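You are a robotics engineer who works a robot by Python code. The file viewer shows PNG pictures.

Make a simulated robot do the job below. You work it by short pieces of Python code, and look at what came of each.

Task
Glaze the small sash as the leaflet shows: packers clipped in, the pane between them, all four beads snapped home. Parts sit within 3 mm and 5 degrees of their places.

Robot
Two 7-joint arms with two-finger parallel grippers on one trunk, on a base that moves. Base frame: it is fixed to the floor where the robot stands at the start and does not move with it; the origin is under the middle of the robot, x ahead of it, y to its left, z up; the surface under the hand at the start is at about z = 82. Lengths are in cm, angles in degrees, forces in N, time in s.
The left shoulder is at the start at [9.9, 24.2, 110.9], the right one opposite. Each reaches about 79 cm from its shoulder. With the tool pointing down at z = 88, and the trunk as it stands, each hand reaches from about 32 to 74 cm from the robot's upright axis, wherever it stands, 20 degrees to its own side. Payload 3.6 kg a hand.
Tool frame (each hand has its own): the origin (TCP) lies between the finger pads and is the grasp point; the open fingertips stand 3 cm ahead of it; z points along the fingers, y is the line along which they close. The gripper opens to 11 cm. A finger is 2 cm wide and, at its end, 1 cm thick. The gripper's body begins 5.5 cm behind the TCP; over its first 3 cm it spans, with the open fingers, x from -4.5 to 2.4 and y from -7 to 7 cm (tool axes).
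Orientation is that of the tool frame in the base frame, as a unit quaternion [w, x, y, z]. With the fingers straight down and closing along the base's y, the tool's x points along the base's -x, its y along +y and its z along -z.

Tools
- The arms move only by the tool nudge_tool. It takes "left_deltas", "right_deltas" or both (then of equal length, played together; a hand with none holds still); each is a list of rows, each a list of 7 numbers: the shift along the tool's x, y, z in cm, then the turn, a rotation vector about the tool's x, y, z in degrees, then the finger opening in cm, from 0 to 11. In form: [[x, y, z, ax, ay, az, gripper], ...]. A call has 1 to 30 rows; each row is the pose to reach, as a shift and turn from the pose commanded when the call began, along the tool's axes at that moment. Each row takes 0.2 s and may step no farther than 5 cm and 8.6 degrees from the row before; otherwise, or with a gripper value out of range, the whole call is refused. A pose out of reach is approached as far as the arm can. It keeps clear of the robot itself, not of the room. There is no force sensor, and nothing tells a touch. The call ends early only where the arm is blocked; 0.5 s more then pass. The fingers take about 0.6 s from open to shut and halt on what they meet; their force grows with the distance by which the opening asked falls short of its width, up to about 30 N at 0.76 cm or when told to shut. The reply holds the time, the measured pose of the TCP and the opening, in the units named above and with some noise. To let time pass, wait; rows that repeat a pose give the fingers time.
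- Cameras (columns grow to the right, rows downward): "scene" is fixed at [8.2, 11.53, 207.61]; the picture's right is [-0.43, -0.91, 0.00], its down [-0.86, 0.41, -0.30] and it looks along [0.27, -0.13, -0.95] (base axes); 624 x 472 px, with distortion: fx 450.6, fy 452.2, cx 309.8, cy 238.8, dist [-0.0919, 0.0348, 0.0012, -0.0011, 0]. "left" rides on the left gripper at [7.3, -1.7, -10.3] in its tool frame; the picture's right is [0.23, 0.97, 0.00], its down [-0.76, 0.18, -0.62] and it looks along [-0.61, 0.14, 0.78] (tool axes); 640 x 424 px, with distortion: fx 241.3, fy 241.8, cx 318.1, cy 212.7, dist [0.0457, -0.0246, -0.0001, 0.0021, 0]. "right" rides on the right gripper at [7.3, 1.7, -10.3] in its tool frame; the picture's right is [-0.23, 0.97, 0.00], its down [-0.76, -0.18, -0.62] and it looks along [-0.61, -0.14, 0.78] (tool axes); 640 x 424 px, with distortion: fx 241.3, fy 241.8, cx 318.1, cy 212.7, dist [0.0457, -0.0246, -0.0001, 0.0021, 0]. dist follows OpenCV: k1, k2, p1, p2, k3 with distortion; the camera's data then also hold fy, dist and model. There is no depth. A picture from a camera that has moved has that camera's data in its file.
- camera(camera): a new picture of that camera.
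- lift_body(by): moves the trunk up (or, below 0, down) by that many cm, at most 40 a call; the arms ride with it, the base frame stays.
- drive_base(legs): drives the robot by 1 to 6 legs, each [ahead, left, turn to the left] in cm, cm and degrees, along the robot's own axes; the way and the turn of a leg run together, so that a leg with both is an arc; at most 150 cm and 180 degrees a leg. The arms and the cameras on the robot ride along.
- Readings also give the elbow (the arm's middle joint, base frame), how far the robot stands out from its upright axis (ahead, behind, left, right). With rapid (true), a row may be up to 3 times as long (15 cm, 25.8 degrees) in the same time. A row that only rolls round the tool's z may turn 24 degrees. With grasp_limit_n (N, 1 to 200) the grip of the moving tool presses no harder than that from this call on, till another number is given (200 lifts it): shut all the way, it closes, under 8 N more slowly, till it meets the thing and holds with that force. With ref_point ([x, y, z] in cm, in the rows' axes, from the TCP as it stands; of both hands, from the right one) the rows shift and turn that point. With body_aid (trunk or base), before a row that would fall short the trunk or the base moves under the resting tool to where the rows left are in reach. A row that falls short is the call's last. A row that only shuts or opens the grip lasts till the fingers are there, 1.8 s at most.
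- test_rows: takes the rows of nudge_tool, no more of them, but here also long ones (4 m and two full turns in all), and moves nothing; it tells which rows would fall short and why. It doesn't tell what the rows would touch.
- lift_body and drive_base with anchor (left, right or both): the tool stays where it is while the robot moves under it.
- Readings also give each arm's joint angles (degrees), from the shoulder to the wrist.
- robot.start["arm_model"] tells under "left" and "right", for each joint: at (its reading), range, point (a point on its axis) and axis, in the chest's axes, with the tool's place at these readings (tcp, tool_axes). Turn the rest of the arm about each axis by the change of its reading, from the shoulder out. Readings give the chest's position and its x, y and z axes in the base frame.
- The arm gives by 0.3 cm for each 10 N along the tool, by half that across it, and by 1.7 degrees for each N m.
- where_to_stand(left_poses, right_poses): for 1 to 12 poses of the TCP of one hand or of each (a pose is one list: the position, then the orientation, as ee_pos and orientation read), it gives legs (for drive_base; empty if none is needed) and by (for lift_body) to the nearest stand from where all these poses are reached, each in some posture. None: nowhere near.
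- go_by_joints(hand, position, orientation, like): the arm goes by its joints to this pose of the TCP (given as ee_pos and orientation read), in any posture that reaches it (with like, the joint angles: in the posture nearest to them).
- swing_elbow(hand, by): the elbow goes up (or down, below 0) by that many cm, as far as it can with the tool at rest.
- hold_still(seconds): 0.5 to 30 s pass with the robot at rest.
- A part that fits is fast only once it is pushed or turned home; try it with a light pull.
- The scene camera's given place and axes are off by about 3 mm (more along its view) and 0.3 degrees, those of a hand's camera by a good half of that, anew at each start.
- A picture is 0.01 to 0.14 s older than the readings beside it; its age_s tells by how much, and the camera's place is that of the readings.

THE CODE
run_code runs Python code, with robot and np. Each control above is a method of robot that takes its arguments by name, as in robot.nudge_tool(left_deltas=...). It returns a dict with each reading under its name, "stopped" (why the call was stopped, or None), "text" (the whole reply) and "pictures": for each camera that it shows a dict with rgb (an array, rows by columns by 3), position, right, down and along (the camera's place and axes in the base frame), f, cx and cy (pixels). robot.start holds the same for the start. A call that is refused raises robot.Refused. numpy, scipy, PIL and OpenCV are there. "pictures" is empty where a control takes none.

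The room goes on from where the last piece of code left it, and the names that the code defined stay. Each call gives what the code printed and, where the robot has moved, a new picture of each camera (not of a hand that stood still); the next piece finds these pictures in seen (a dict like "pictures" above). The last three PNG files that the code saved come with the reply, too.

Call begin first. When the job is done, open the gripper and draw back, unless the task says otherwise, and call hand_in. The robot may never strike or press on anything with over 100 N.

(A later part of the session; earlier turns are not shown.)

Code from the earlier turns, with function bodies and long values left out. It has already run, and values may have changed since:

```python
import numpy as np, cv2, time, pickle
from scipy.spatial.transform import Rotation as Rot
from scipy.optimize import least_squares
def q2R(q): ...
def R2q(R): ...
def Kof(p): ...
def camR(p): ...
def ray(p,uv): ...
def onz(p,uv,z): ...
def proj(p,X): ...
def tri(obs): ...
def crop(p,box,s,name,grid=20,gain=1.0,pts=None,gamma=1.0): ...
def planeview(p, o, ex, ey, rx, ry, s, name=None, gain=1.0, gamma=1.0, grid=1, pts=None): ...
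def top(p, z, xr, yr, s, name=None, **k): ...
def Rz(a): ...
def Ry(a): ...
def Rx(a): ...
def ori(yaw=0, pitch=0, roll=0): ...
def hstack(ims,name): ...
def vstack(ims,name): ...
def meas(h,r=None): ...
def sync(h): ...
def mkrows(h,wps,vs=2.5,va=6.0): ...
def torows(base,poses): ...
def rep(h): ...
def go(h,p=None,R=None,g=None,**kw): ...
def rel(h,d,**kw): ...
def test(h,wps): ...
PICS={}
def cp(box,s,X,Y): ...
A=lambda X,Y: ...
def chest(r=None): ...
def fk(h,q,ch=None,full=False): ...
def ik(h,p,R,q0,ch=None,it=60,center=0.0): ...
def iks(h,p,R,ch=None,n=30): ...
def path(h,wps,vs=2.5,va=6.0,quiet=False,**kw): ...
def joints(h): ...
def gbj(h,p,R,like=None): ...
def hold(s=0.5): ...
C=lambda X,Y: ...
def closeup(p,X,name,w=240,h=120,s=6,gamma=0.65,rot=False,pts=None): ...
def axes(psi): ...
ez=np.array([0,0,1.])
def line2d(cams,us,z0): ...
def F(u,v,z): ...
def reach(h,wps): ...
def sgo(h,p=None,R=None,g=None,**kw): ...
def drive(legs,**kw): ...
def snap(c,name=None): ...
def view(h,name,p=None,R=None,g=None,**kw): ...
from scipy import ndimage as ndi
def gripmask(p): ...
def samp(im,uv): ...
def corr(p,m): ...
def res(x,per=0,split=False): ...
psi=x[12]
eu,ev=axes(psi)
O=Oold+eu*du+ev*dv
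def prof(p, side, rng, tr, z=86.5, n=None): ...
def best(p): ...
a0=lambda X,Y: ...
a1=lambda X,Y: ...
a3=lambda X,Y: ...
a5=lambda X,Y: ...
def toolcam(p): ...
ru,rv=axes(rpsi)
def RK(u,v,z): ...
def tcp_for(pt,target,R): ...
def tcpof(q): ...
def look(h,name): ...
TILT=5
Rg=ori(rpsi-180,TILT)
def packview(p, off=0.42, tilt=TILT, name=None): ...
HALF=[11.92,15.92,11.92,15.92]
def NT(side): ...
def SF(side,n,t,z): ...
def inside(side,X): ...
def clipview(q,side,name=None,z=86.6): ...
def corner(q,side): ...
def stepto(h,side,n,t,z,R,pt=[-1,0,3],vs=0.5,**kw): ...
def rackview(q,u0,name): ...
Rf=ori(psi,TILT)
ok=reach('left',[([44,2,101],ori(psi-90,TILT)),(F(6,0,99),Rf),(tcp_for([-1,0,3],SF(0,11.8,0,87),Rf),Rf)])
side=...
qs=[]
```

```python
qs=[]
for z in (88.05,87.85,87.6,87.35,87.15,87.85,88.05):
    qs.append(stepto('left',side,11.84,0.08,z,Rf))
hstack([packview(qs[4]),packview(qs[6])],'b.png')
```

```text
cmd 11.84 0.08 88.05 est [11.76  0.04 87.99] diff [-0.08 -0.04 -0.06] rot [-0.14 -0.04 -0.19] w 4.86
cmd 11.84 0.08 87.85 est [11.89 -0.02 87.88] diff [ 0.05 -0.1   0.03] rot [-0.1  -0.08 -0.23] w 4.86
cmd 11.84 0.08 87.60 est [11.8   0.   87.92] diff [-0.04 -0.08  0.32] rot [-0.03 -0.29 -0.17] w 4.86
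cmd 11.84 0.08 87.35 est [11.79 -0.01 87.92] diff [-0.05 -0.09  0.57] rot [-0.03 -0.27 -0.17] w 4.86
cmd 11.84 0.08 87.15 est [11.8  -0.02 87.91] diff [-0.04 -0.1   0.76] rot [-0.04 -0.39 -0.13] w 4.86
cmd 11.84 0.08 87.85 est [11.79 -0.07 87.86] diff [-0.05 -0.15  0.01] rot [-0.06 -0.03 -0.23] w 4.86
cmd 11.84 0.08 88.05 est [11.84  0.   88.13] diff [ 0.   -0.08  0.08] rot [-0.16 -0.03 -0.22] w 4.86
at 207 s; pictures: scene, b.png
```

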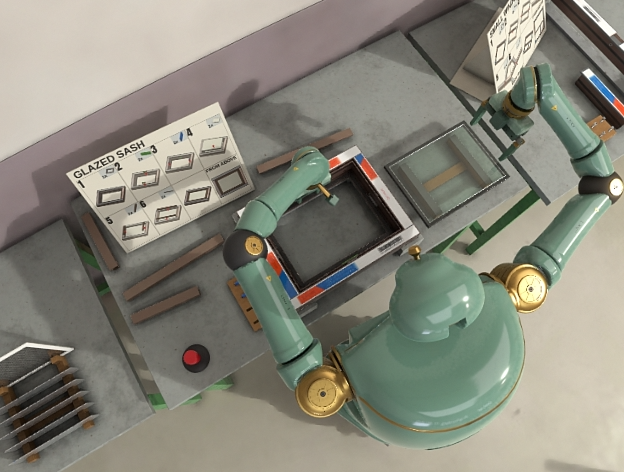

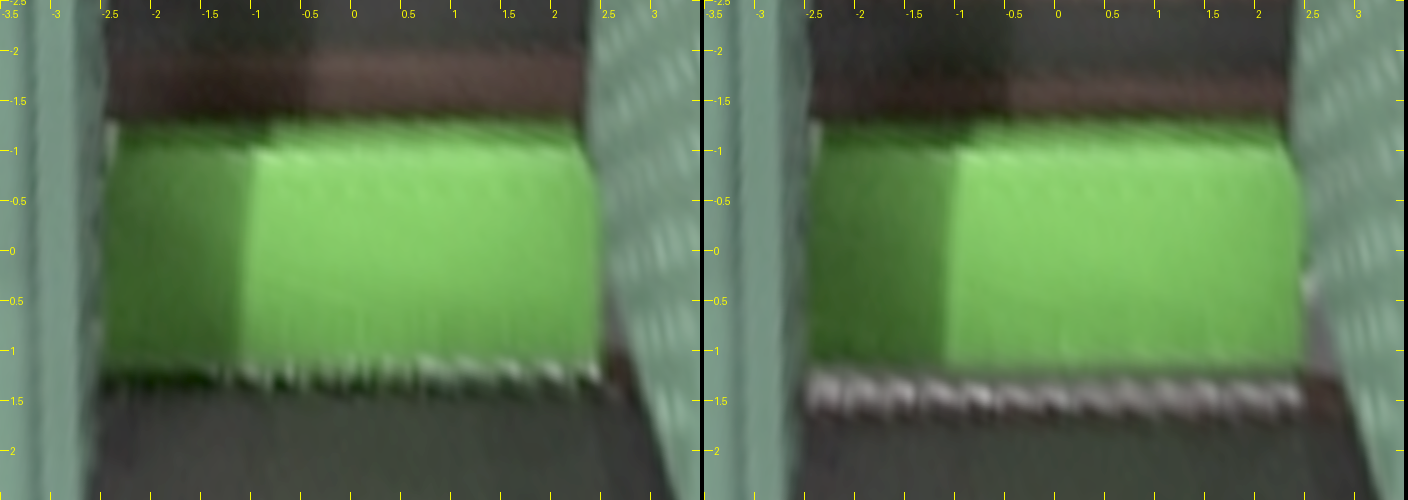

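```python
stepto('left',side,11.8,0.08,89.0,Rf)
stepto('left',side,11.7,0.08,91.5,Rf,vs=1)
qs=[]
for z in (89.2,88.5,88.15,87.9,87.6,87.3,87.9,88.05):
    qs.append(stepto('left',side,11.84,0.1,z,Rf))
hstack([packview(qs[5]),packview(qs[7])],'b.png')
```

```text
cmd 11.80 0.08 89.00 est [11.77  0.15 89.04] diff [-0.03  0.07  0.04] rot [-0.12 -0.03 -0.17] w 4.86
cmd 11.70 0.08 91.50 est [11.59  0.11 91.45] diff [-0.11  0.03 -0.05] rot [-0.1  -0.03 -0.22] w 4.86
cmd 11.84 0.10 89.20 est [11.79 -0.05 89.22] diff [-0.05 -0.15  0.02] rot [-0.14 -0.07 -0.27] w 4.86
cmd 11.84 0.10 88.50 est [11.76 -0.   88.58] diff [-0.08 -0.1   0.08] rot [-0.14 -0.01 -0.22] w 4.86
cmd 11.84 0.10 88.15 est [11.81 -0.13 88.17] diff [-0.03 -0.23  0.02] rot [-0.17 -0.02 -0.22] w 4.86
cmd 11.84 0.10 87.90 est [11.87  0.08 87.97] diff [ 0.03 -0.02  0.07] rot [-0.13  0.03 -0.24] w 4.86
cmd 11.84 0.10 87.60 est [11.93  0.04 87.91] diff [ 0.09 -0.06  0.31] rot [-0.11 -0.3  -0.32] w 4.86
cmd 11.84 0.10 87.30 est [11.92  0.09 87.93] diff [ 0.08 -0.01  0.63] rot [-0.05 -0.45 -0.24] w 4.86
cmd 11.84 0.10 87.90 est [11.94  0.03 87.93] diff [ 0.1  -0.07  0.03] rot [-0.01 -0.26 -0.29] w 4.86
cmd 11.84 0.10 88.05 est [11.71  0.04 88.22] diff [-0.13 -0.06  0.17] rot [-0.11  0.05 -0.27] w 4.86
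at 218 s; pictures: scene, b.png
```

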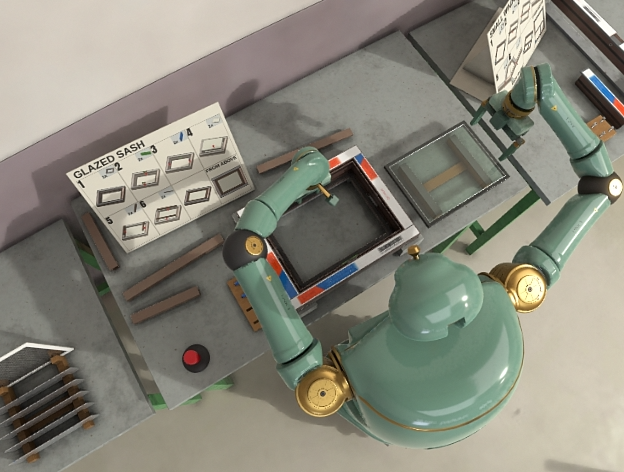

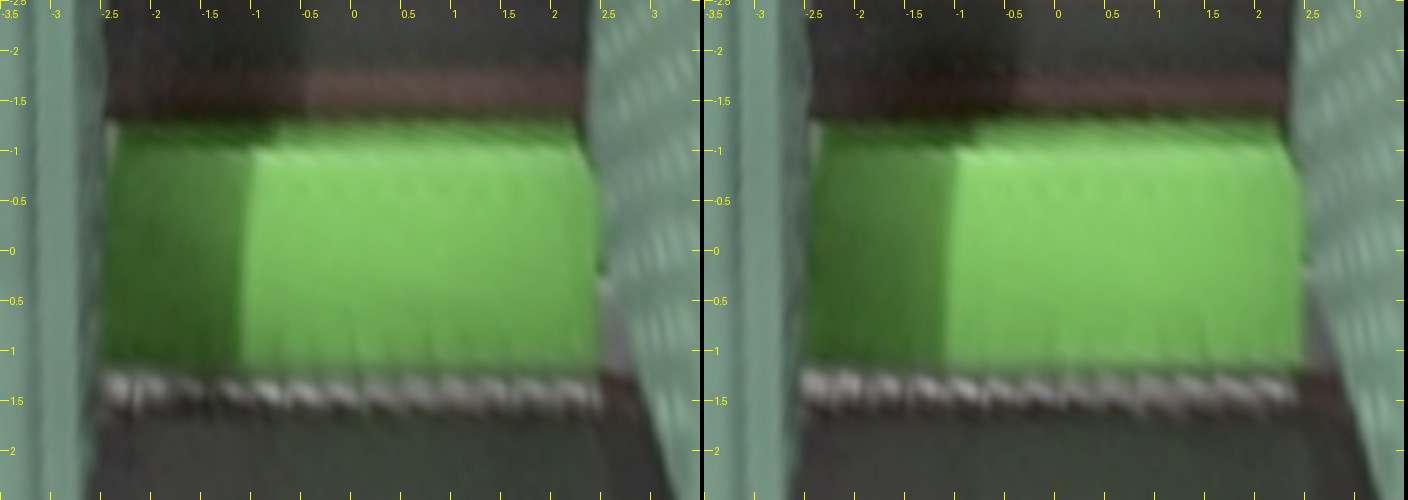

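```python
def raycast(q,uv):
    d=ray(q,uv);c=q['position'];M=np.c_[eu,ev,ez];dl=d@M;cl=(c-O)@M
    best_t=np.where(dl[:,2]<0,(82-cl[2])/np.minimum(dl[:,2],-1e-9),1e9)
    boxes=[]
    for (a,b,z0,z1) in((11.92,15.9,84,90.95),(10.0,12,85.9,86.7)):
        boxes+=[([a,-b-4,z0],[b,b+4,z1]),([-b,-b-4,z0],[-a,b+4,z1]),([-b,a+4,z0],[b,b+4,z1]),([-b,-b-4,z0],[b,-a-4,z1])]
    for lo,hi in boxes:
        t1=(np.array(lo)-cl)/dl;t2=(np.array(hi)-cl)/dl
        tn=np.minimum(t1,t2).max(1);tf=np.maximum(t1,t2).min(1)
        best_t=np.where((tn<tf)&(tn>0)&(tn<best_t),tn,best_t)
    X=c+d*best_t[:,None];L=(X-O)@M
    ok=(np.abs(L[:,0])<15.95)&(np.abs(L[:,1])<19.95)
    return X,ok
def hp(im):
    g=np.log(im.astype(float).mean(2)+12); return ndi.gaussian_filter(g,1.0)-ndi.gaussian_filter(g,4)
def relpose(qa,qb,xmask=None):
    # pose of qb, found from the picture, taking qa's as true
    A=hp(qa['rgb']);Bi=hp(qb['rgb']);m=gripmask(qa).copy(); m[135:,205:430]=1
    if xmask is not None: m[xmask]=1
    m=cv2.dilate(m,np.ones((9,9),np.uint8)); m[:6]=1;m[:,:6]=1;m[:,-6:]=1
    g=np.hypot(ndi.sobel(A,0),ndi.sobel(A,1)); g[m>0]=0
    y,x_=np.nonzero(g>np.percentile(g[m==0],70)); X,ok=raycast(qa,np.c_[x_,y]); X=X[ok][::2];val=A[y,x_][ok][::2]
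    def f(v):
        uv=proj(corr(qb,v),X); return ndi.map_coordinates(Bi,[uv[:,1],uv[:,0]],order=1,mode='nearest')-val
    s=least_squares(lambda v:f(v-1),np.ones(6),loss='soft_l1',f_scale=0.02,diff_step=2e-3)
    return corr(qb,s.x-1)
def track(qs,side,pt=[-1,0,3],ref=0):
    N,T=NT(side);P0,R0_=tcpof(qs[ref])
    for q in qs:
        q2=relpose(qs[ref],q);P,R=tcpof(q2);pc,Rc=q['cmd']
        print('cmd',inside(side,pc+Rc@pt),'seen',inside(side,P+R@pt),'rot',Rot.from_matrix(R@R0_.T).as_rotvec(degrees=True)@np.c_[N,T,ez])
track(qs[2:],side,ref=1)
stepto('left',side,11.8,0.08,89.0,Rf)
stepto('left',side,11.7,0.08,91.0,Rf,vs=1)
qs=[]
for z in (89.2,88.5,88.15,87.9,87.6,87.35,87.88):
    qs.append(stepto('left',side,11.93,0.1,z,Rf))
track(qs[2:],side,ref=1)
hstack([packview(qs[5]),packview(qs[6])],'b.png')
```

```text
cmd [11.84  0.1  88.15] seen [11.84  0.07 88.2 ] rot [-0.   -0.03 -0.  ]
cmd [11.84  0.1  87.9 ] seen [11.87  0.08 87.97] rot [0. 0. 0.]
cmd [11.84  0.1  87.6 ] seen [11.92  0.08 87.94] rot [-0.02 -0.28 -0.02]
cmd [11.84  0.1  87.3 ] seen [11.92  0.08 87.94] rot [ 0.03 -0.45  0.  ]
cmd [11.84  0.1  87.9 ] seen [11.92  0.08 87.94] rot [ 0.06 -0.19 -0.01]
cmd [11.84  0.1  88.05] seen [11.76  0.11 88.19] rot [-0.05  0.02 -0.06]
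cmd 11.80 0.08 89.00 est [11.68 -0.01 89.  ] diff [-0.12 -0.09 -0.  ] rot [-0.06  0.02 -0.23] w 4.86
cmd 11.70 0.08 91.00 est [11.63 -0.04 91.09] diff [-0.07 -0.12  0.09] rot [-0.04 -0.03 -0.22] w 4.86
cmd 11.93 0.10 89.20 est [11.85 -0.07 89.28] diff [-0.08 -0.17  0.08] rot [-0.15 -0.08 -0.21] w 4.86
cmd 11.93 0.10 88.50 est [11.85  0.   88.41] diff [-0.08 -0.1  -0.09] rot [-0.1  -0.   -0.16] w 4.86
cmd 11.93 0.10 88.15 est [11.92  0.02 88.07] diff [-0.01 -0.08 -0.08] rot [-0.07  0.02 -0.2 ] w 4.86
cmd 11.93 0.10 87.90 est [11.85  0.05 87.92] diff [-0.08 -0.05  0.02] rot [-0.09 -0.05 -0.19] w 4.86
cmd 11.93 0.10 87.60 est [11.94  0.04 87.94] diff [ 0.01 -0.06  0.34] rot [-0.09 -0.22 -0.25] w 4.86
cmd 11.93 0.10 87.35 est [11.94  0.04 87.94] diff [ 0.01 -0.06  0.59] rot [-0.08 -0.25 -0.23] w 4.86
cmd 11.93 0.10 87.88 est [11.94  0.03 87.94] diff [ 0.01 -0.07  0.06] rot [-0.11 -0.22 -0.26] w 4.86
cmd [11.93  0.1  88.15] seen [11.89  0.01 88.13] rot [ 0.02 -0.02  0.03]
cmd [11.93  0.1  87.9 ] seen [11.85  0.05 87.92] rot [0. 0. 0.]
cmd [11.93  0.1  87.6 ] seen [11.86  0.03 87.94] rot [ 0.   -0.14  0.01]
cmd [11.93  0.1  87.35] seen [11.86  0.03 87.94] rot [ 0.01 -0.18  0.03]
cmd [11.93  0.1  87.88] seen [11.86  0.03 87.94] rot [-0.02 -0.14 -0.01]
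at 229 s; pictures: scene, b.png
```

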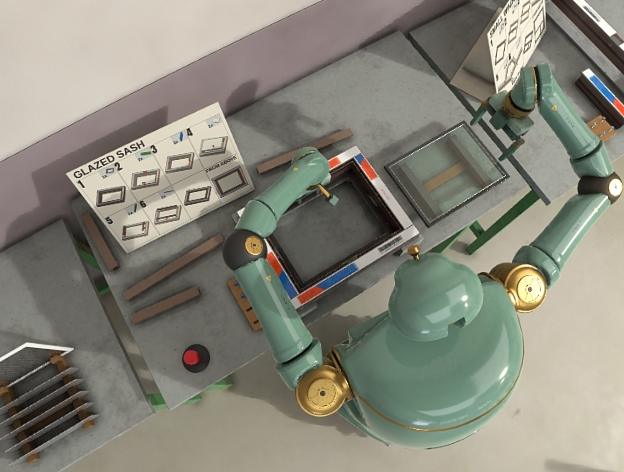

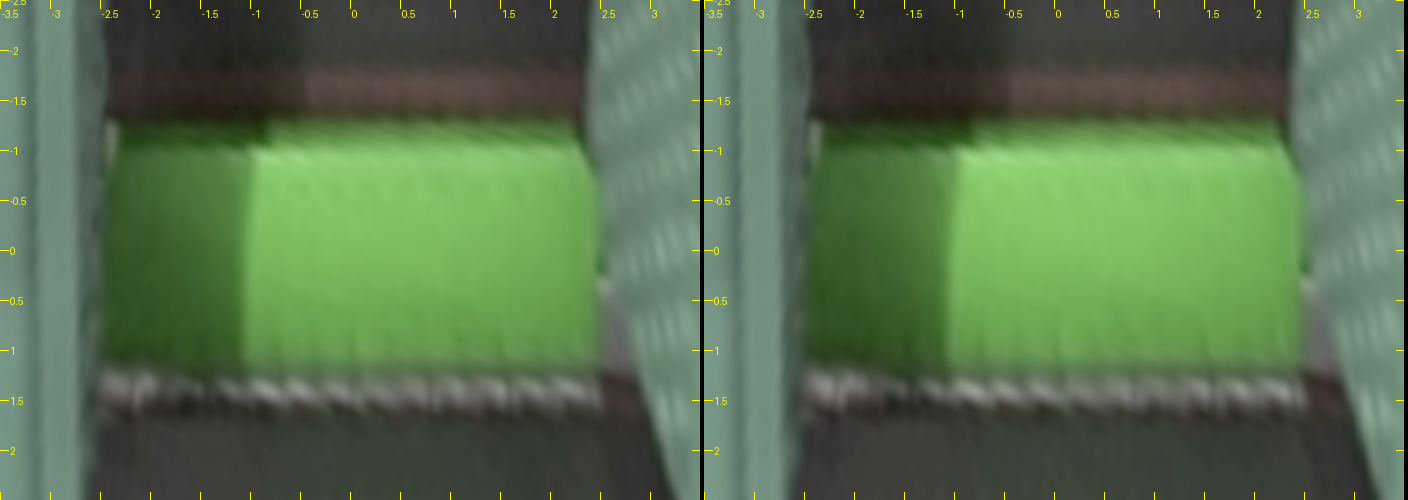

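```python
q0=stepto('left',side,11.93,0.1,87.88,Rf,grasp_limit_n=1)
hold(1.0)
q1=stepto('left',side,11.93,0.1,88.1,Rf,vs=0.1)
q2=stepto('left',side,11.93,0.1,88.4,Rf,vs=0.1)
track([q0,q1,q2],side)
hstack([packview(q0),packview(q2)],'b.png')
hstack([clipview(q0,side),clipview(q2,side)],'a.png')
```

```text
cmd 11.93 0.10 87.88 est [11.86  0.07 88.  ] diff [-0.07 -0.03  0.12] rot [-0.08 -0.46 -0.25] w 4.99
cmd 11.93 0.10 88.10 est [11.86 -0.04 88.  ] diff [-0.07 -0.14 -0.1 ] rot [-0.13 -0.1  -0.31] w 4.98
cmd 11.93 0.10 88.40 est [11.91  0.08 88.46] diff [-0.02 -0.02  0.06] rot [-0.11 -0.15 -0.32] w 4.98
cmd [11.93  0.1  87.88] seen [11.86  0.07 88.  ] rot [0. 0. 0.]
cmd [11.93  0.1  88.1 ] seen [11.85  0.07 88.07] rot [ 0.03  0.2  -0.06]
cmd [11.93  0.1  88.4 ] seen [11.85  0.09 88.51] rot [ 0.04  0.1  -0.05]
at 235 s; pictures: scene, left, b.png, a.png
```

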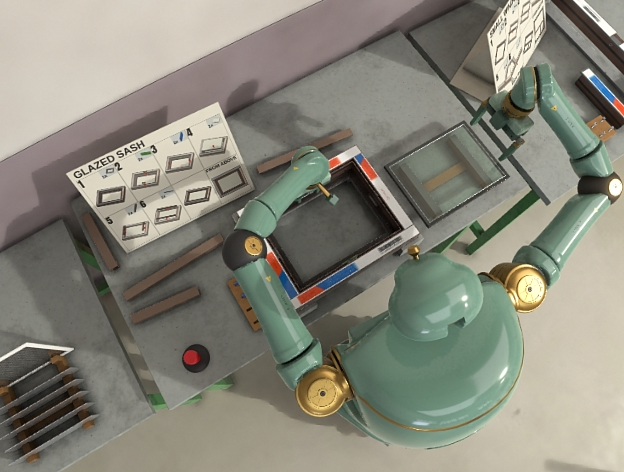

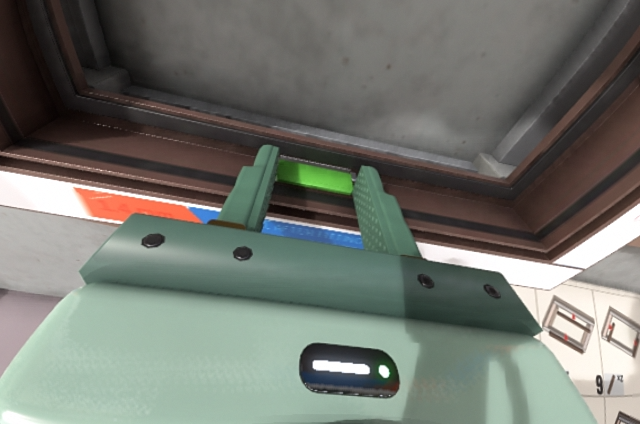

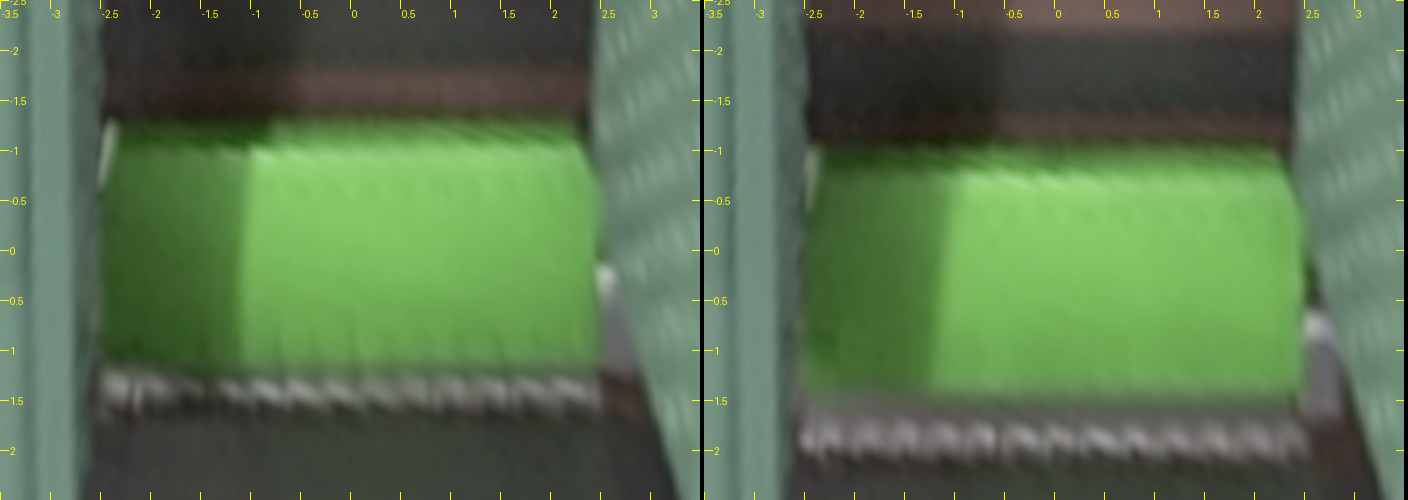

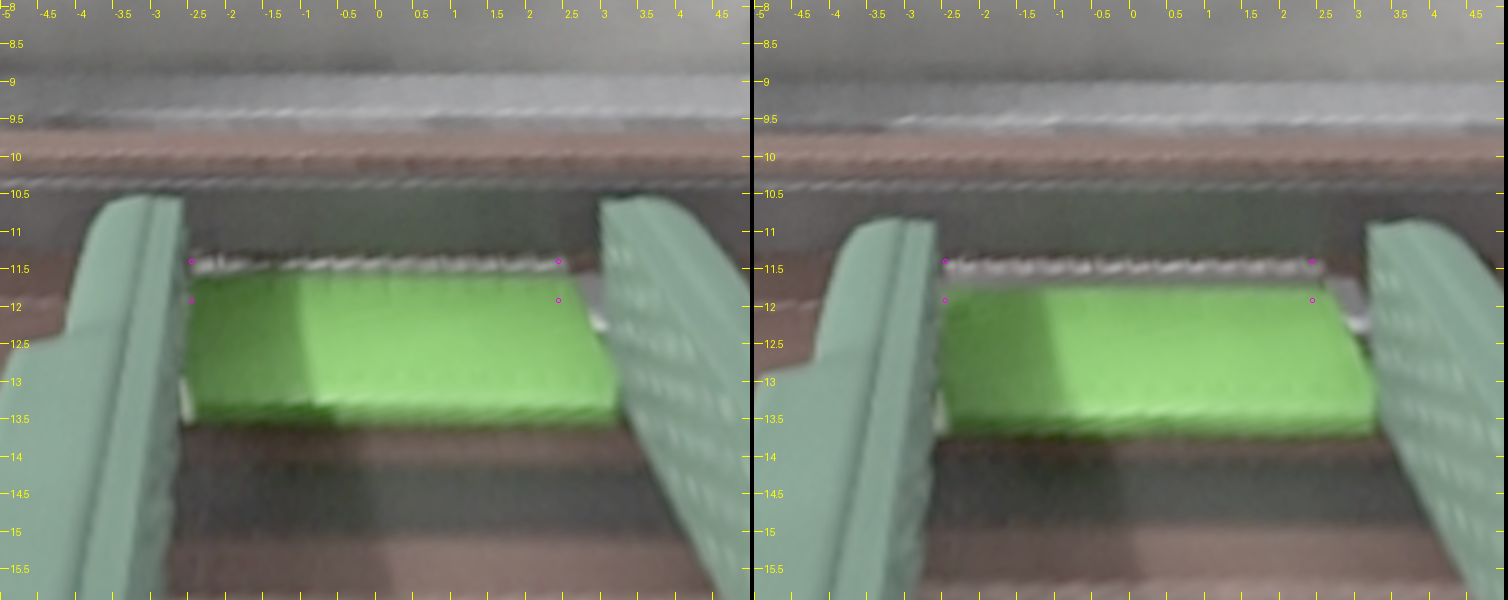

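```python
stepto('left',side,11.85,0.1,88.4,Rf,grasp_limit_n=30); hold(1)
stepto('left',side,11.7,0.08,91.0,Rf,vs=0.7)
qs=[]
for z in (89.4,88.7,88.4,88.15,87.85,87.6,88.12,88.25):
    qs.append(stepto('left',side,11.87,0.1,z,Rf))
track(qs[1:],side,ref=1)
hstack([packview(qs[5]),packview(qs[7])],'b.png')
```

```text
cmd 11.85 0.10 88.40 est [11.88  0.12 88.49] diff [0.03 0.02 0.09] rot [-0.1  -0.12 -0.31] w 4.89
cmd 11.70 0.08 91.00 est [11.71  0.   90.91] diff [ 0.01 -0.08 -0.09] rot [-0.07 -0.2  -0.23] w 4.89
cmd 11.87 0.10 89.40 est [11.79 -0.01 89.48] diff [-0.08 -0.11  0.08] rot [-0.12 -0.18 -0.23] w 4.89
cmd 11.87 0.10 88.70 est [11.87 -0.02 88.71] diff [ 0.   -0.12  0.01] rot [-0.12 -0.17 -0.25] w 4.89
cmd 11.87 0.10 88.40 est [11.76  0.02 88.39] diff [-0.11 -0.08 -0.01] rot [-0.22 -0.17 -0.29] w 4.89
cmd 11.87 0.10 88.15 est [11.92 -0.06 88.22] diff [ 0.05 -0.16  0.07] rot [-0.14 -0.28 -0.24] w 4.89
cmd 11.87 0.10 87.85 est [11.87 -0.02 88.15] diff [ 0.   -0.12  0.3 ] rot [ 0.14 -0.38 -0.22] w 4.89
cmd 11.87 0.10 87.60 est [11.87 -0.02 88.14] diff [-0.   -0.12  0.54] rot [ 0.08 -0.54 -0.12] w 4.89
cmd 11.87 0.10 88.12 est [11.84 -0.   88.15] diff [-0.03 -0.1   0.03] rot [ 0.05  0.02 -0.14] w 4.89
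cmd 11.87 0.10 88.25 est [11.87  0.01 88.18] diff [ 0.   -0.09 -0.07] rot [-0.11  0.05 -0.17] w 4.89
cmd [11.87  0.1  88.7 ] seen [11.81 -0.   88.73] rot [-0.03 -0.08 -0.03]
cmd [11.87  0.1  88.4 ] seen [11.76  0.02 88.39] rot [-0.  0.  0.]
cmd [11.87  0.1  88.15] seen [11.8  -0.01 88.15] rot [ 0.02  0.   -0.01]
cmd [11.87  0.1  87.85] seen [11.8  -0.01 88.14] rot [ 0.15 -0.22  0.01]
cmd [11.87  0.1  87.6 ] seen [11.81 -0.01 88.13] rot [ 0.1  -0.3   0.13]
cmd [11.87  0.1  88.12] seen [11.82  0.02 88.16] rot [0.17 0.12 0.11]
cmd [11.87  0.1  88.25] seen [11.82  0.02 88.16] rot [0.02 0.21 0.08]
at 248 s; pictures: scene, b.png
```

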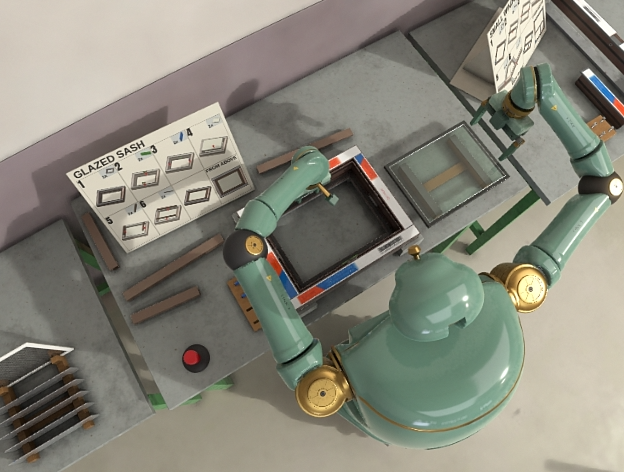

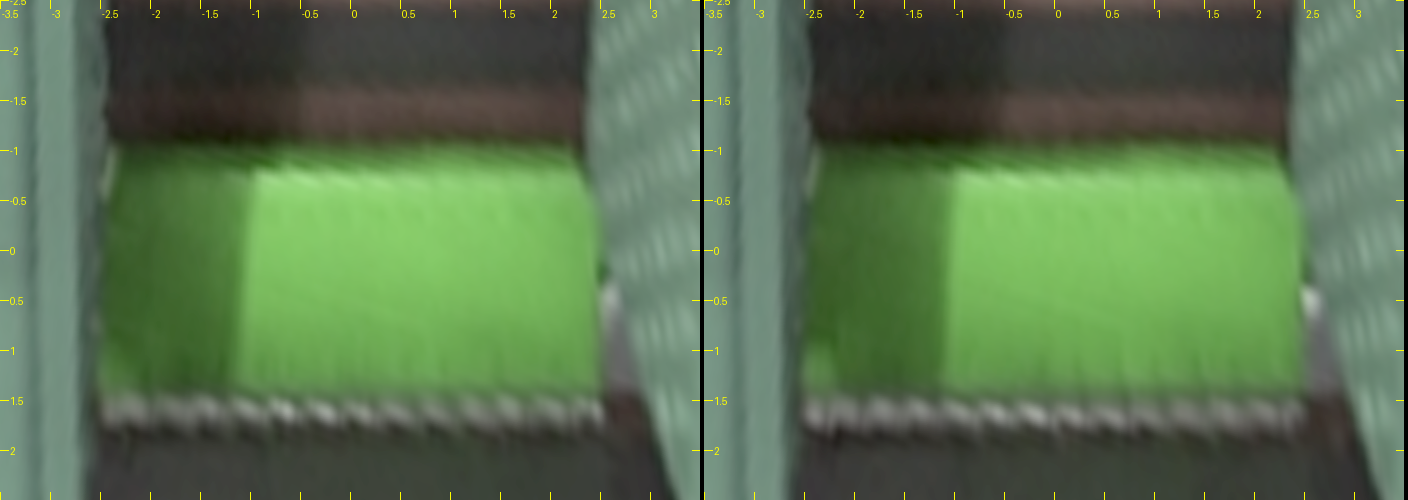

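```python
stepto('left',side,11.87,0.1,88.1,Rf)
go('left',g=6.4); hold()
go('left',tcp_for([-1,0,3],SF(side,11.3,0,89.8),Rf),vs=1)
go('left',tcp_for([-1,0,3],SF(side,11.0,0,94),Rf))
def doneview(q,side,name):
    N,T=NT(side)
    a=clipview(q,side); b=planeview(q,SF(side,HALF[side]-.5,0,0),T,-ez,(-5,5),(-91,-85),75,None,grid=.5,gamma=.6); return hstack([a,b],name)
q=look('left','g2done'); doneview(q,side,'a.png')
sgo('left',F(6,2,101))
sgo('left',[42,2,101],ori(psi-90,TILT),va=8)
print(reach('left',[([38,16,101],Rg),(tcp_for([-1,0,3],RK(2,0,83.8),Rg),Rg)]))
```

```text
cmd 11.87 0.10 88.10 est [11.87  0.01 88.19] diff [-0.   -0.09  0.09] rot [-0.13 -0.05 -0.18] w 4.89
left t 249.0 pos [54.86 -9.   90.96] err [-0.04 -0.08 -0.04] rot err [-0.16  0.06 -0.18] w 6.4
left t 250.3 pos [54.39 -9.08 92.94] err [0.05 0.   0.24] rot err [-0.16 -0.06 -0.18] w 6.4
left t 251.2 pos [54.09 -9.08 97.07] err [0.05 0.04 0.17] rot err [-0.16 -0.06 -0.18] w 6.4
g2done est [54.08 -9.09 97.01] est-cmd [0.04 0.03 0.11] rot [-0.1   0.   -0.21] w 6.4
left t 252.7 pos [ 49.98  -7.52 100.99] err [-0.12  0.03 -0.01] rot err [-0.16 -0.06 -0.18] w 6.4
left t 255.6 pos [ 41.91   1.8  100.94] err [-0.09 -0.2  -0.06] rot err [-0.27 -0.14 -0.07] w 6.4
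True
at 256 s; pictures: scene, left, a.png
```

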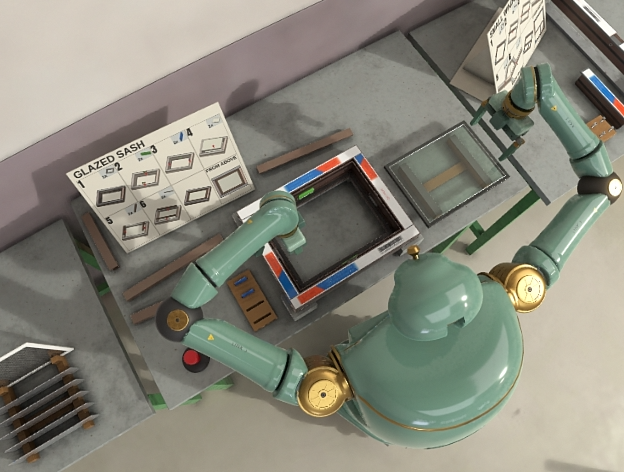

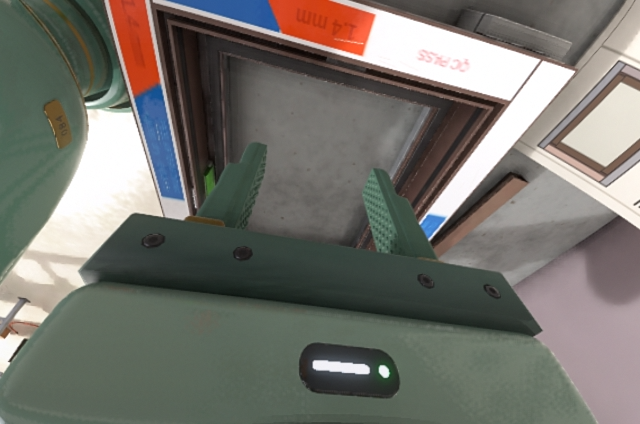

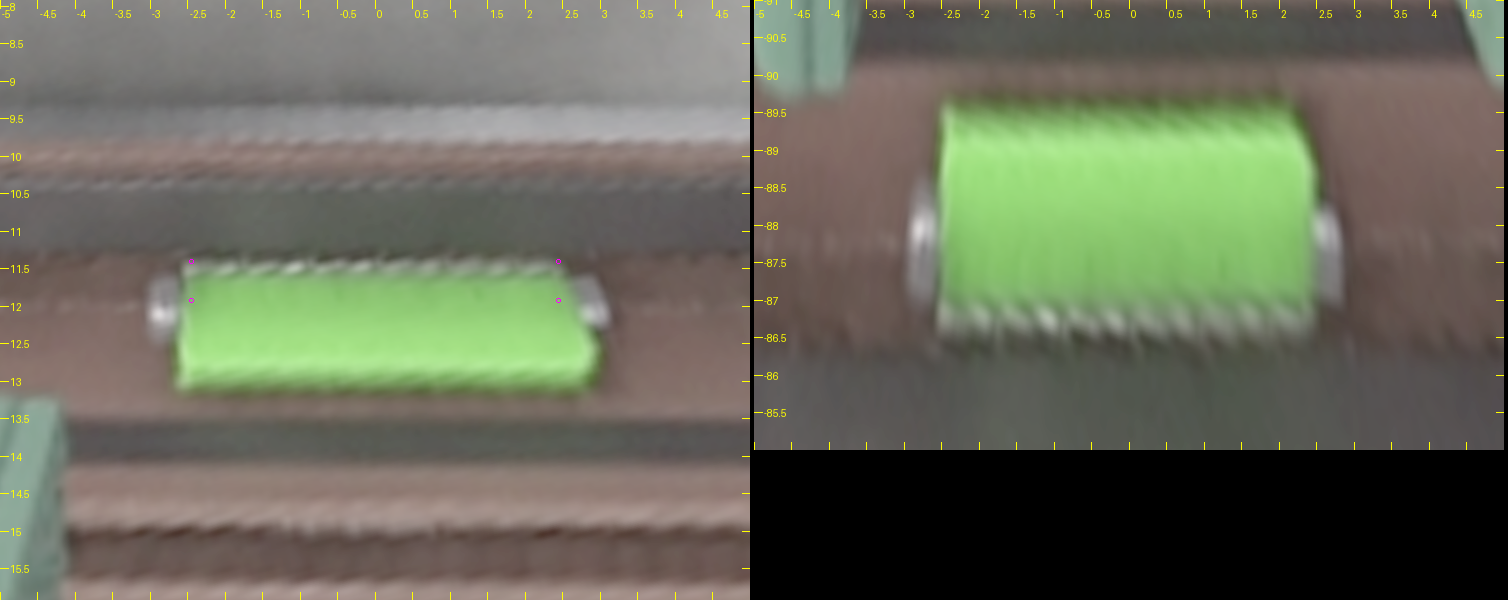

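```python
G3=tcp_for([-1,0,3],RK(1.97-0.25+0.08-0.06,-0.03,83.8),Rg)
go('left',[G3[0],G3[1],100],Rg,5.2,va=8)
go('left',G3+ez*1.8)
go('left',G3,vs=1.0)
q=look('left','b1a'); rackview(q,2,'a.png')
```

```text
left t 258.6 pos [ 38.07  17.57 100.06] err [ 0.   -0.13  0.06] rot err [-0.29 -0.08 -0.21] w 5.18
left t 260.1 pos [37.93 17.68 88.33] err [-0.14 -0.02 -0.17] rot err [-0.29  0.04 -0.09] w 5.18
left t 260.8 pos [38.12 17.55 86.57] err [ 0.05 -0.15 -0.13] rot err [-0.29  0.04 -0.09] w 5.18
b1a est [38.07 17.6  86.61] est-cmd [ 0.   -0.1  -0.09] rot [-0.37 -0.13 -0.11] w 5.18
corner in rack frame [ 1.74 -0.14 83.71]
at 261 s; pictures: scene, left, a.png
```

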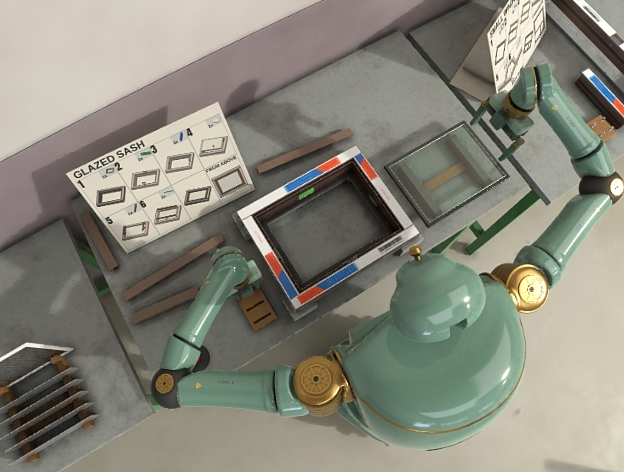

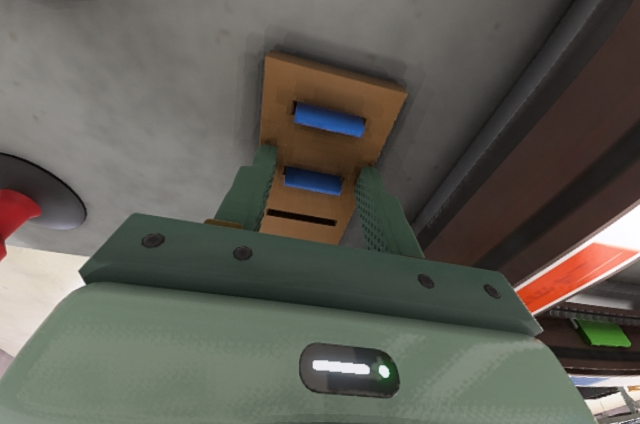

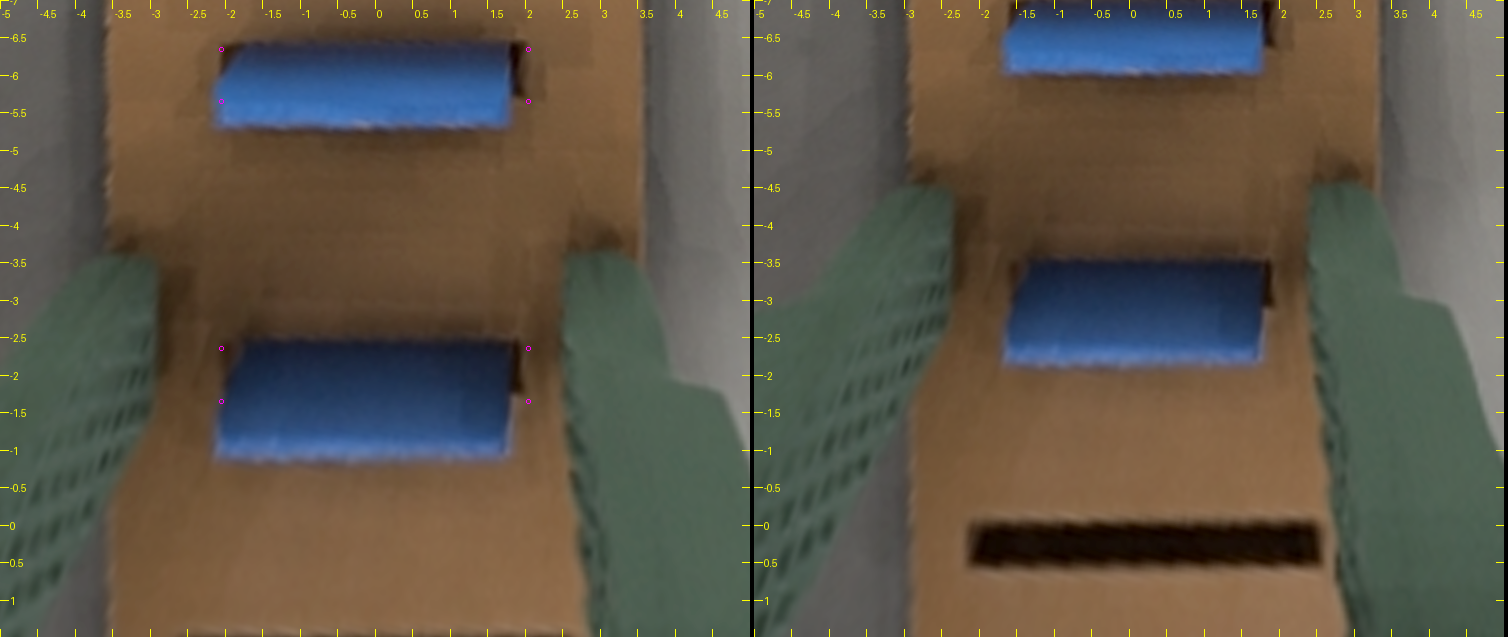

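```python
go('left',G3+ru*0.18+rv*0.15,vs=1.0)
q=look('left','b1b'); rackview(q,2,'a.png')
hstack([packview(PICS['g1b']),packview(PICS['b1b'])],'b.png')
```

```text
left t 261.8 pos [38.23 17.8  86.72] err [ 0.   -0.07  0.02] rot err [-0.28 -0.08 -0.09] w 5.18
b1b est [38.25 17.83 86.71] est-cmd [ 0.02 -0.03  0.01] rot [-0.25 -0.09 -0.14] w 5.18
corner in rack frame [ 1.94  0.07 83.8 ]
at 262 s; pictures: scene, a.png, b.png
```

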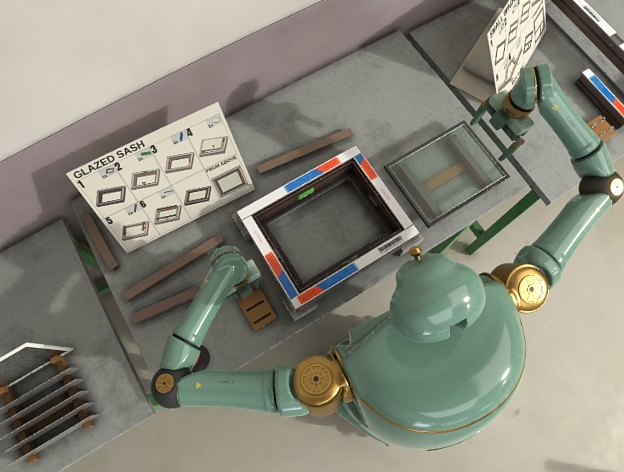

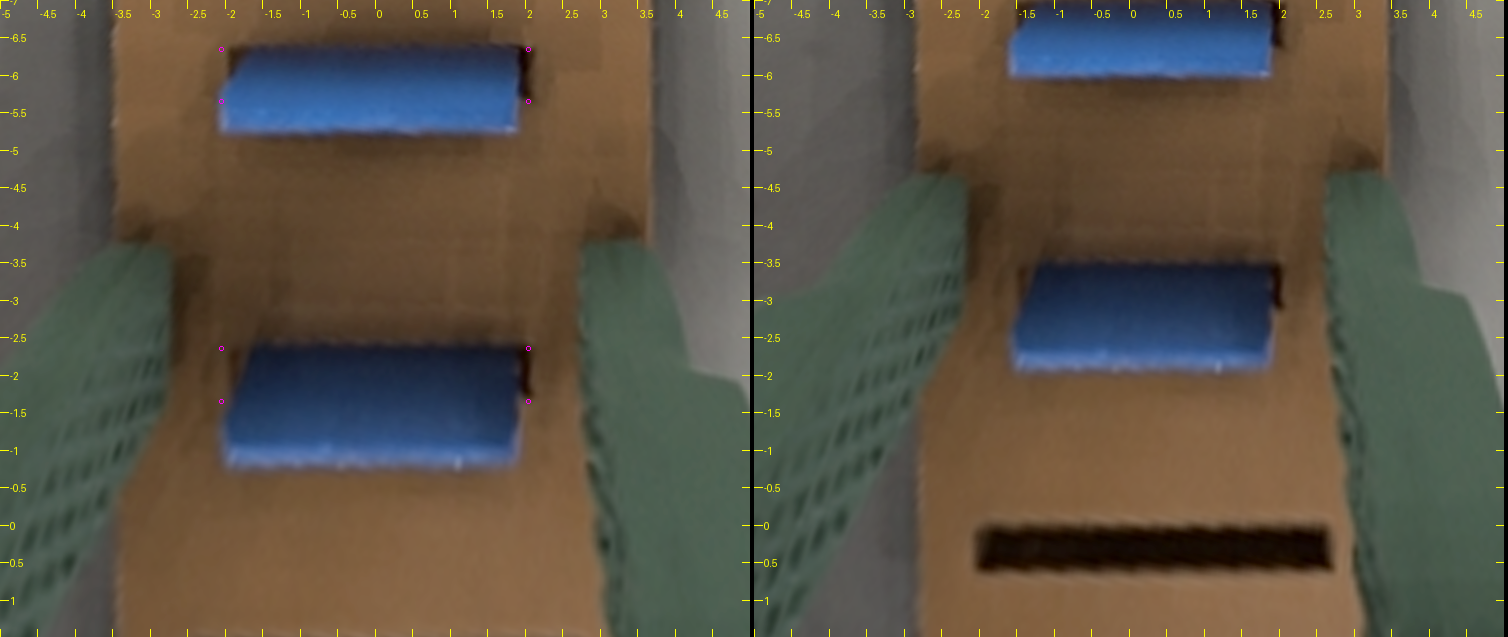

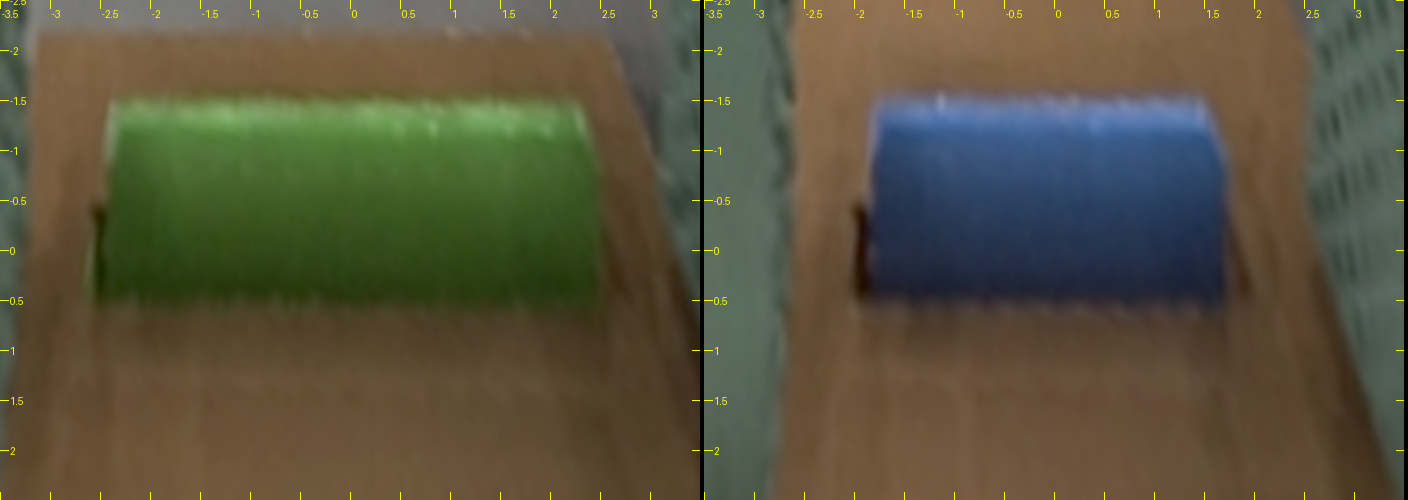

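```python
go('left',g=4.1)
go('left',g=2.2,grasp_limit_n=20)
rel('left',[0,0,1.0],vs=0.5); rel('left',[0,0,3.0],vs=1.5)
q2=look('left','b1d')
hstack([packview(PICS['g1d']),packview(PICS['b1d'])],'b.png')
side=1; Rl_=ori(psi-270,TILT)
ok=reach('left',[([38.3,17,99],Rg),(F(0,11,99),Rl_),(tcp_for([-1,0,3],SF(1,15.8,0,87),Rl_),Rl_)]);print(ok)
if ok:
    go('left',[38.3,17,99],Rg); go('left',F(0,11,99),Rl_,va=8)
    go('left',tcp_for([-1,0,3],SF(side,15.3,0,93),Rl_),Rl_)
    q=stepto('left',side,15.3,0,89.6,Rl_,vs=1.5,grasp_limit_n=30); print(joints('left'))
    hstack([clipview(q,side),packview(q)],'a.png')
```

```text
left t 262.9 pos [38.18 17.82 86.68] err [-0.05 -0.05 -0.02] rot err [-0.28 -0.08 -0.09] w 4.09
left t 263.7 pos [38.18 17.81 86.69] err [-0.05 -0.06 -0.01] rot err [-0.29  0.04 -0.09] w 3.51
left t 264.5 pos [38.28 17.78 87.69] err [ 0.05 -0.09 -0.01] rot err [-0.3   0.04 -0.21] w 3.51
left t 265.3 pos [38.27 17.74 90.62] err [ 0.04 -0.13 -0.08] rot err [-0.4   0.03 -0.09] w 3.51
b1d est [38.27 17.7  90.61] est-cmd [ 0.05 -0.16 -0.09] rot [-0.33  0.08 -0.07] w 3.51
True
left t 267.1 pos [38.29 17.05 99.03] err [-0.01  0.05  0.03] rot err [-0.29  0.15  0.02] w 3.51
left t 269.9 pos [43.1   0.88 99.08] err [-0.02  0.17  0.08] rot err [-0.05 -0.03 -0.24] w 3.51
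left t 270.8 pos [42.63  3.89 95.86] err [-0.15  0.16 -0.04] rot err [ 0.04 -0.12 -0.08] w 3.51
cmd 15.30 0.00 89.60 est [15.35  0.04 89.54] diff [ 0.05  0.04 -0.06] rot [-0.14 -0.   -0.06] w 3.49
[  88.3   39.8  -72.5  115.5  133.7 -136.2 -139.3]
at 272 s; pictures: scene, left, b.png, a.png
```

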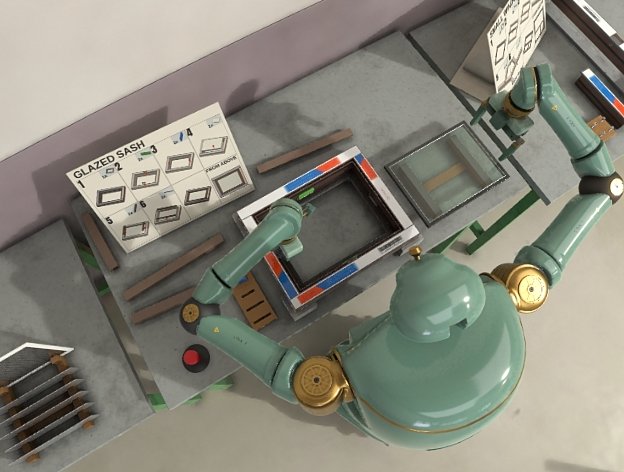

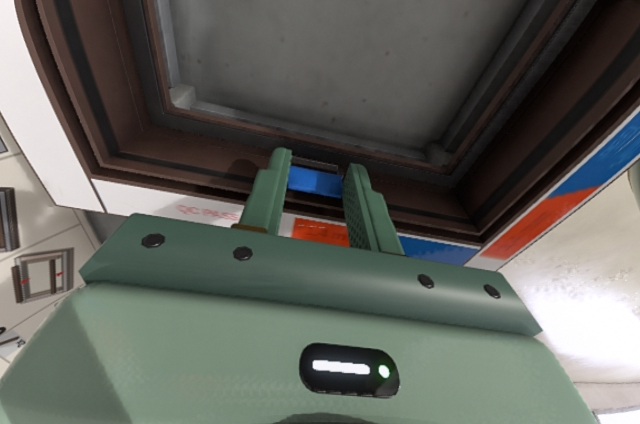

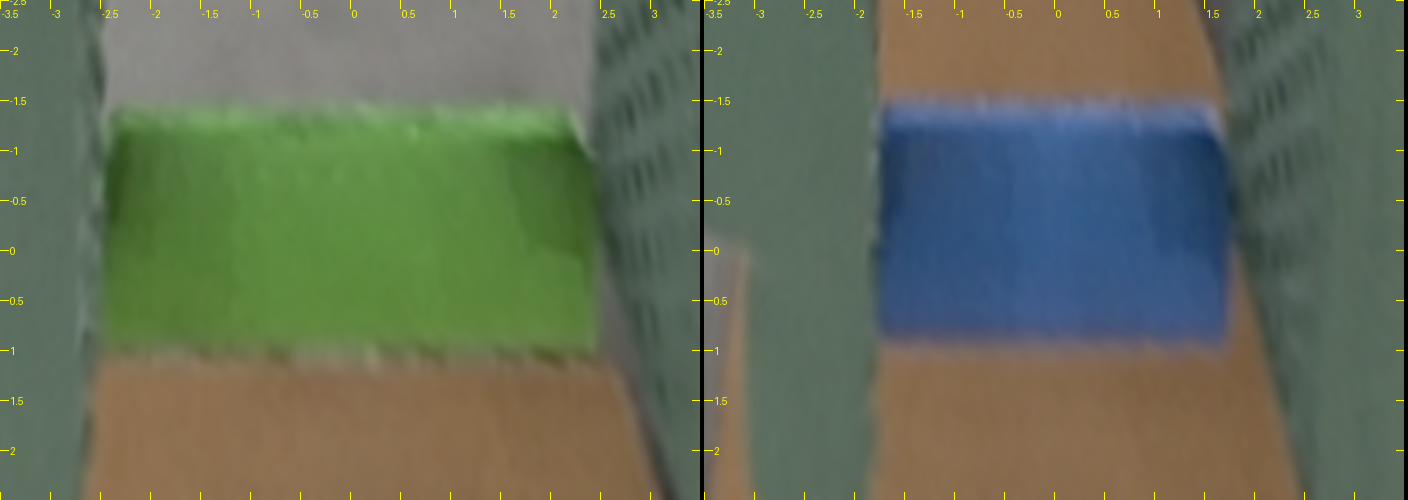

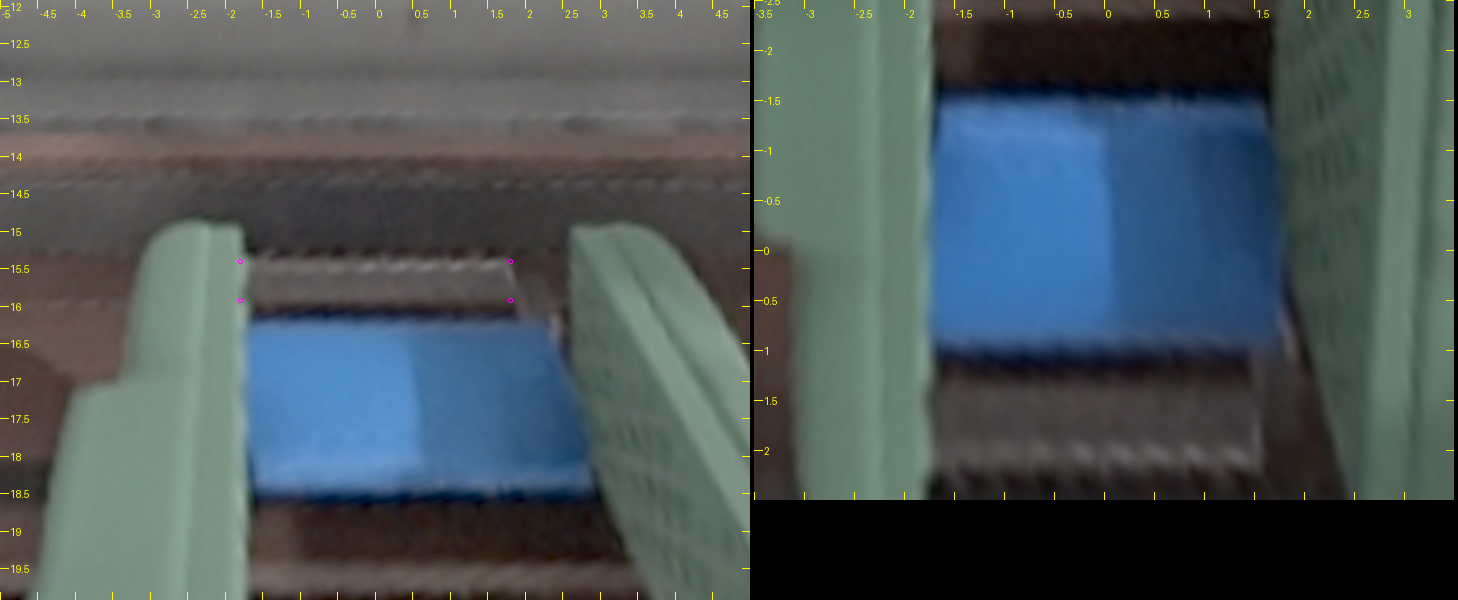

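```python
stepto('left',side,15.7,0,89.2,Rl_)
qs=[]
for z in (88.7,88.3,88.05,87.85,87.6,87.3,87.8):
    qs.append(stepto('left',side,15.73,0.0,z,Rl_))
track(qs[1:],side,ref=1)
hstack([packview(qs[3]),packview(qs[6])],'b.png')
```

```text
cmd 15.70 0.00 89.20 est [15.66  0.01 89.2 ] diff [-0.04  0.01 -0.  ] rot [-0.1   0.03 -0.09] w 3.49
cmd 15.73 0.00 88.70 est [15.76 -0.11 88.67] diff [ 0.03 -0.11 -0.03] rot [-0.1   0.   -0.15] w 3.49
cmd 15.73 0.00 88.30 est [15.62  0.09 88.19] diff [-0.11  0.09 -0.11] rot [-0.02  0.02 -0.11] w 3.49
cmd 15.73 0.00 88.05 est [15.78  0.12 88.  ] diff [ 0.05  0.12 -0.05] rot [-0.1  -0.05 -0.11] w 3.49
cmd 15.73 0.00 87.85 est [15.51  0.06 87.84] diff [-0.22  0.06 -0.01] rot [-0.07  0.06 -0.06] w 3.49
cmd 15.73 0.00 87.60 est [15.66  0.05 87.71] diff [-0.07  0.05  0.11] rot [ 0.02 -0.17 -0.07] w 3.49
cmd 15.73 0.00 87.30 est [15.68  0.05 87.7 ] diff [-0.05  0.05  0.4 ] rot [-0.09 -0.24 -0.05] w 3.49
cmd 15.73 0.00 87.80 est [15.74  0.05 87.82] diff [0.01 0.05 0.02] rot [ 0.05 -0.19 -0.07] w 3.49
cmd [15.73 -0.   88.3 ] seen [15.74  0.11 88.21] rot [ 0.   -0.   -0.02]
cmd [15.73 -0.   88.05] seen [15.78  0.12 88.  ] rot [-0. -0. -0.]
cmd [15.73 -0.   87.85] seen [15.68  0.13 87.85] rot [-0.02  0.    0.03]
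cmd [15.73 -0.   87.6 ] seen [15.76  0.13 87.77] rot [ 0.18 -0.17  0.02]
cmd [15.73 -0.   87.3 ] seen [15.76  0.13 87.77] rot [ 0.04 -0.24  0.06]
cmd [15.73 -0.   87.8 ] seen [15.86  0.12 87.78] rot [ 0.14 -0.18  0.07]
at 281 s; pictures: scene, left, b.png
```

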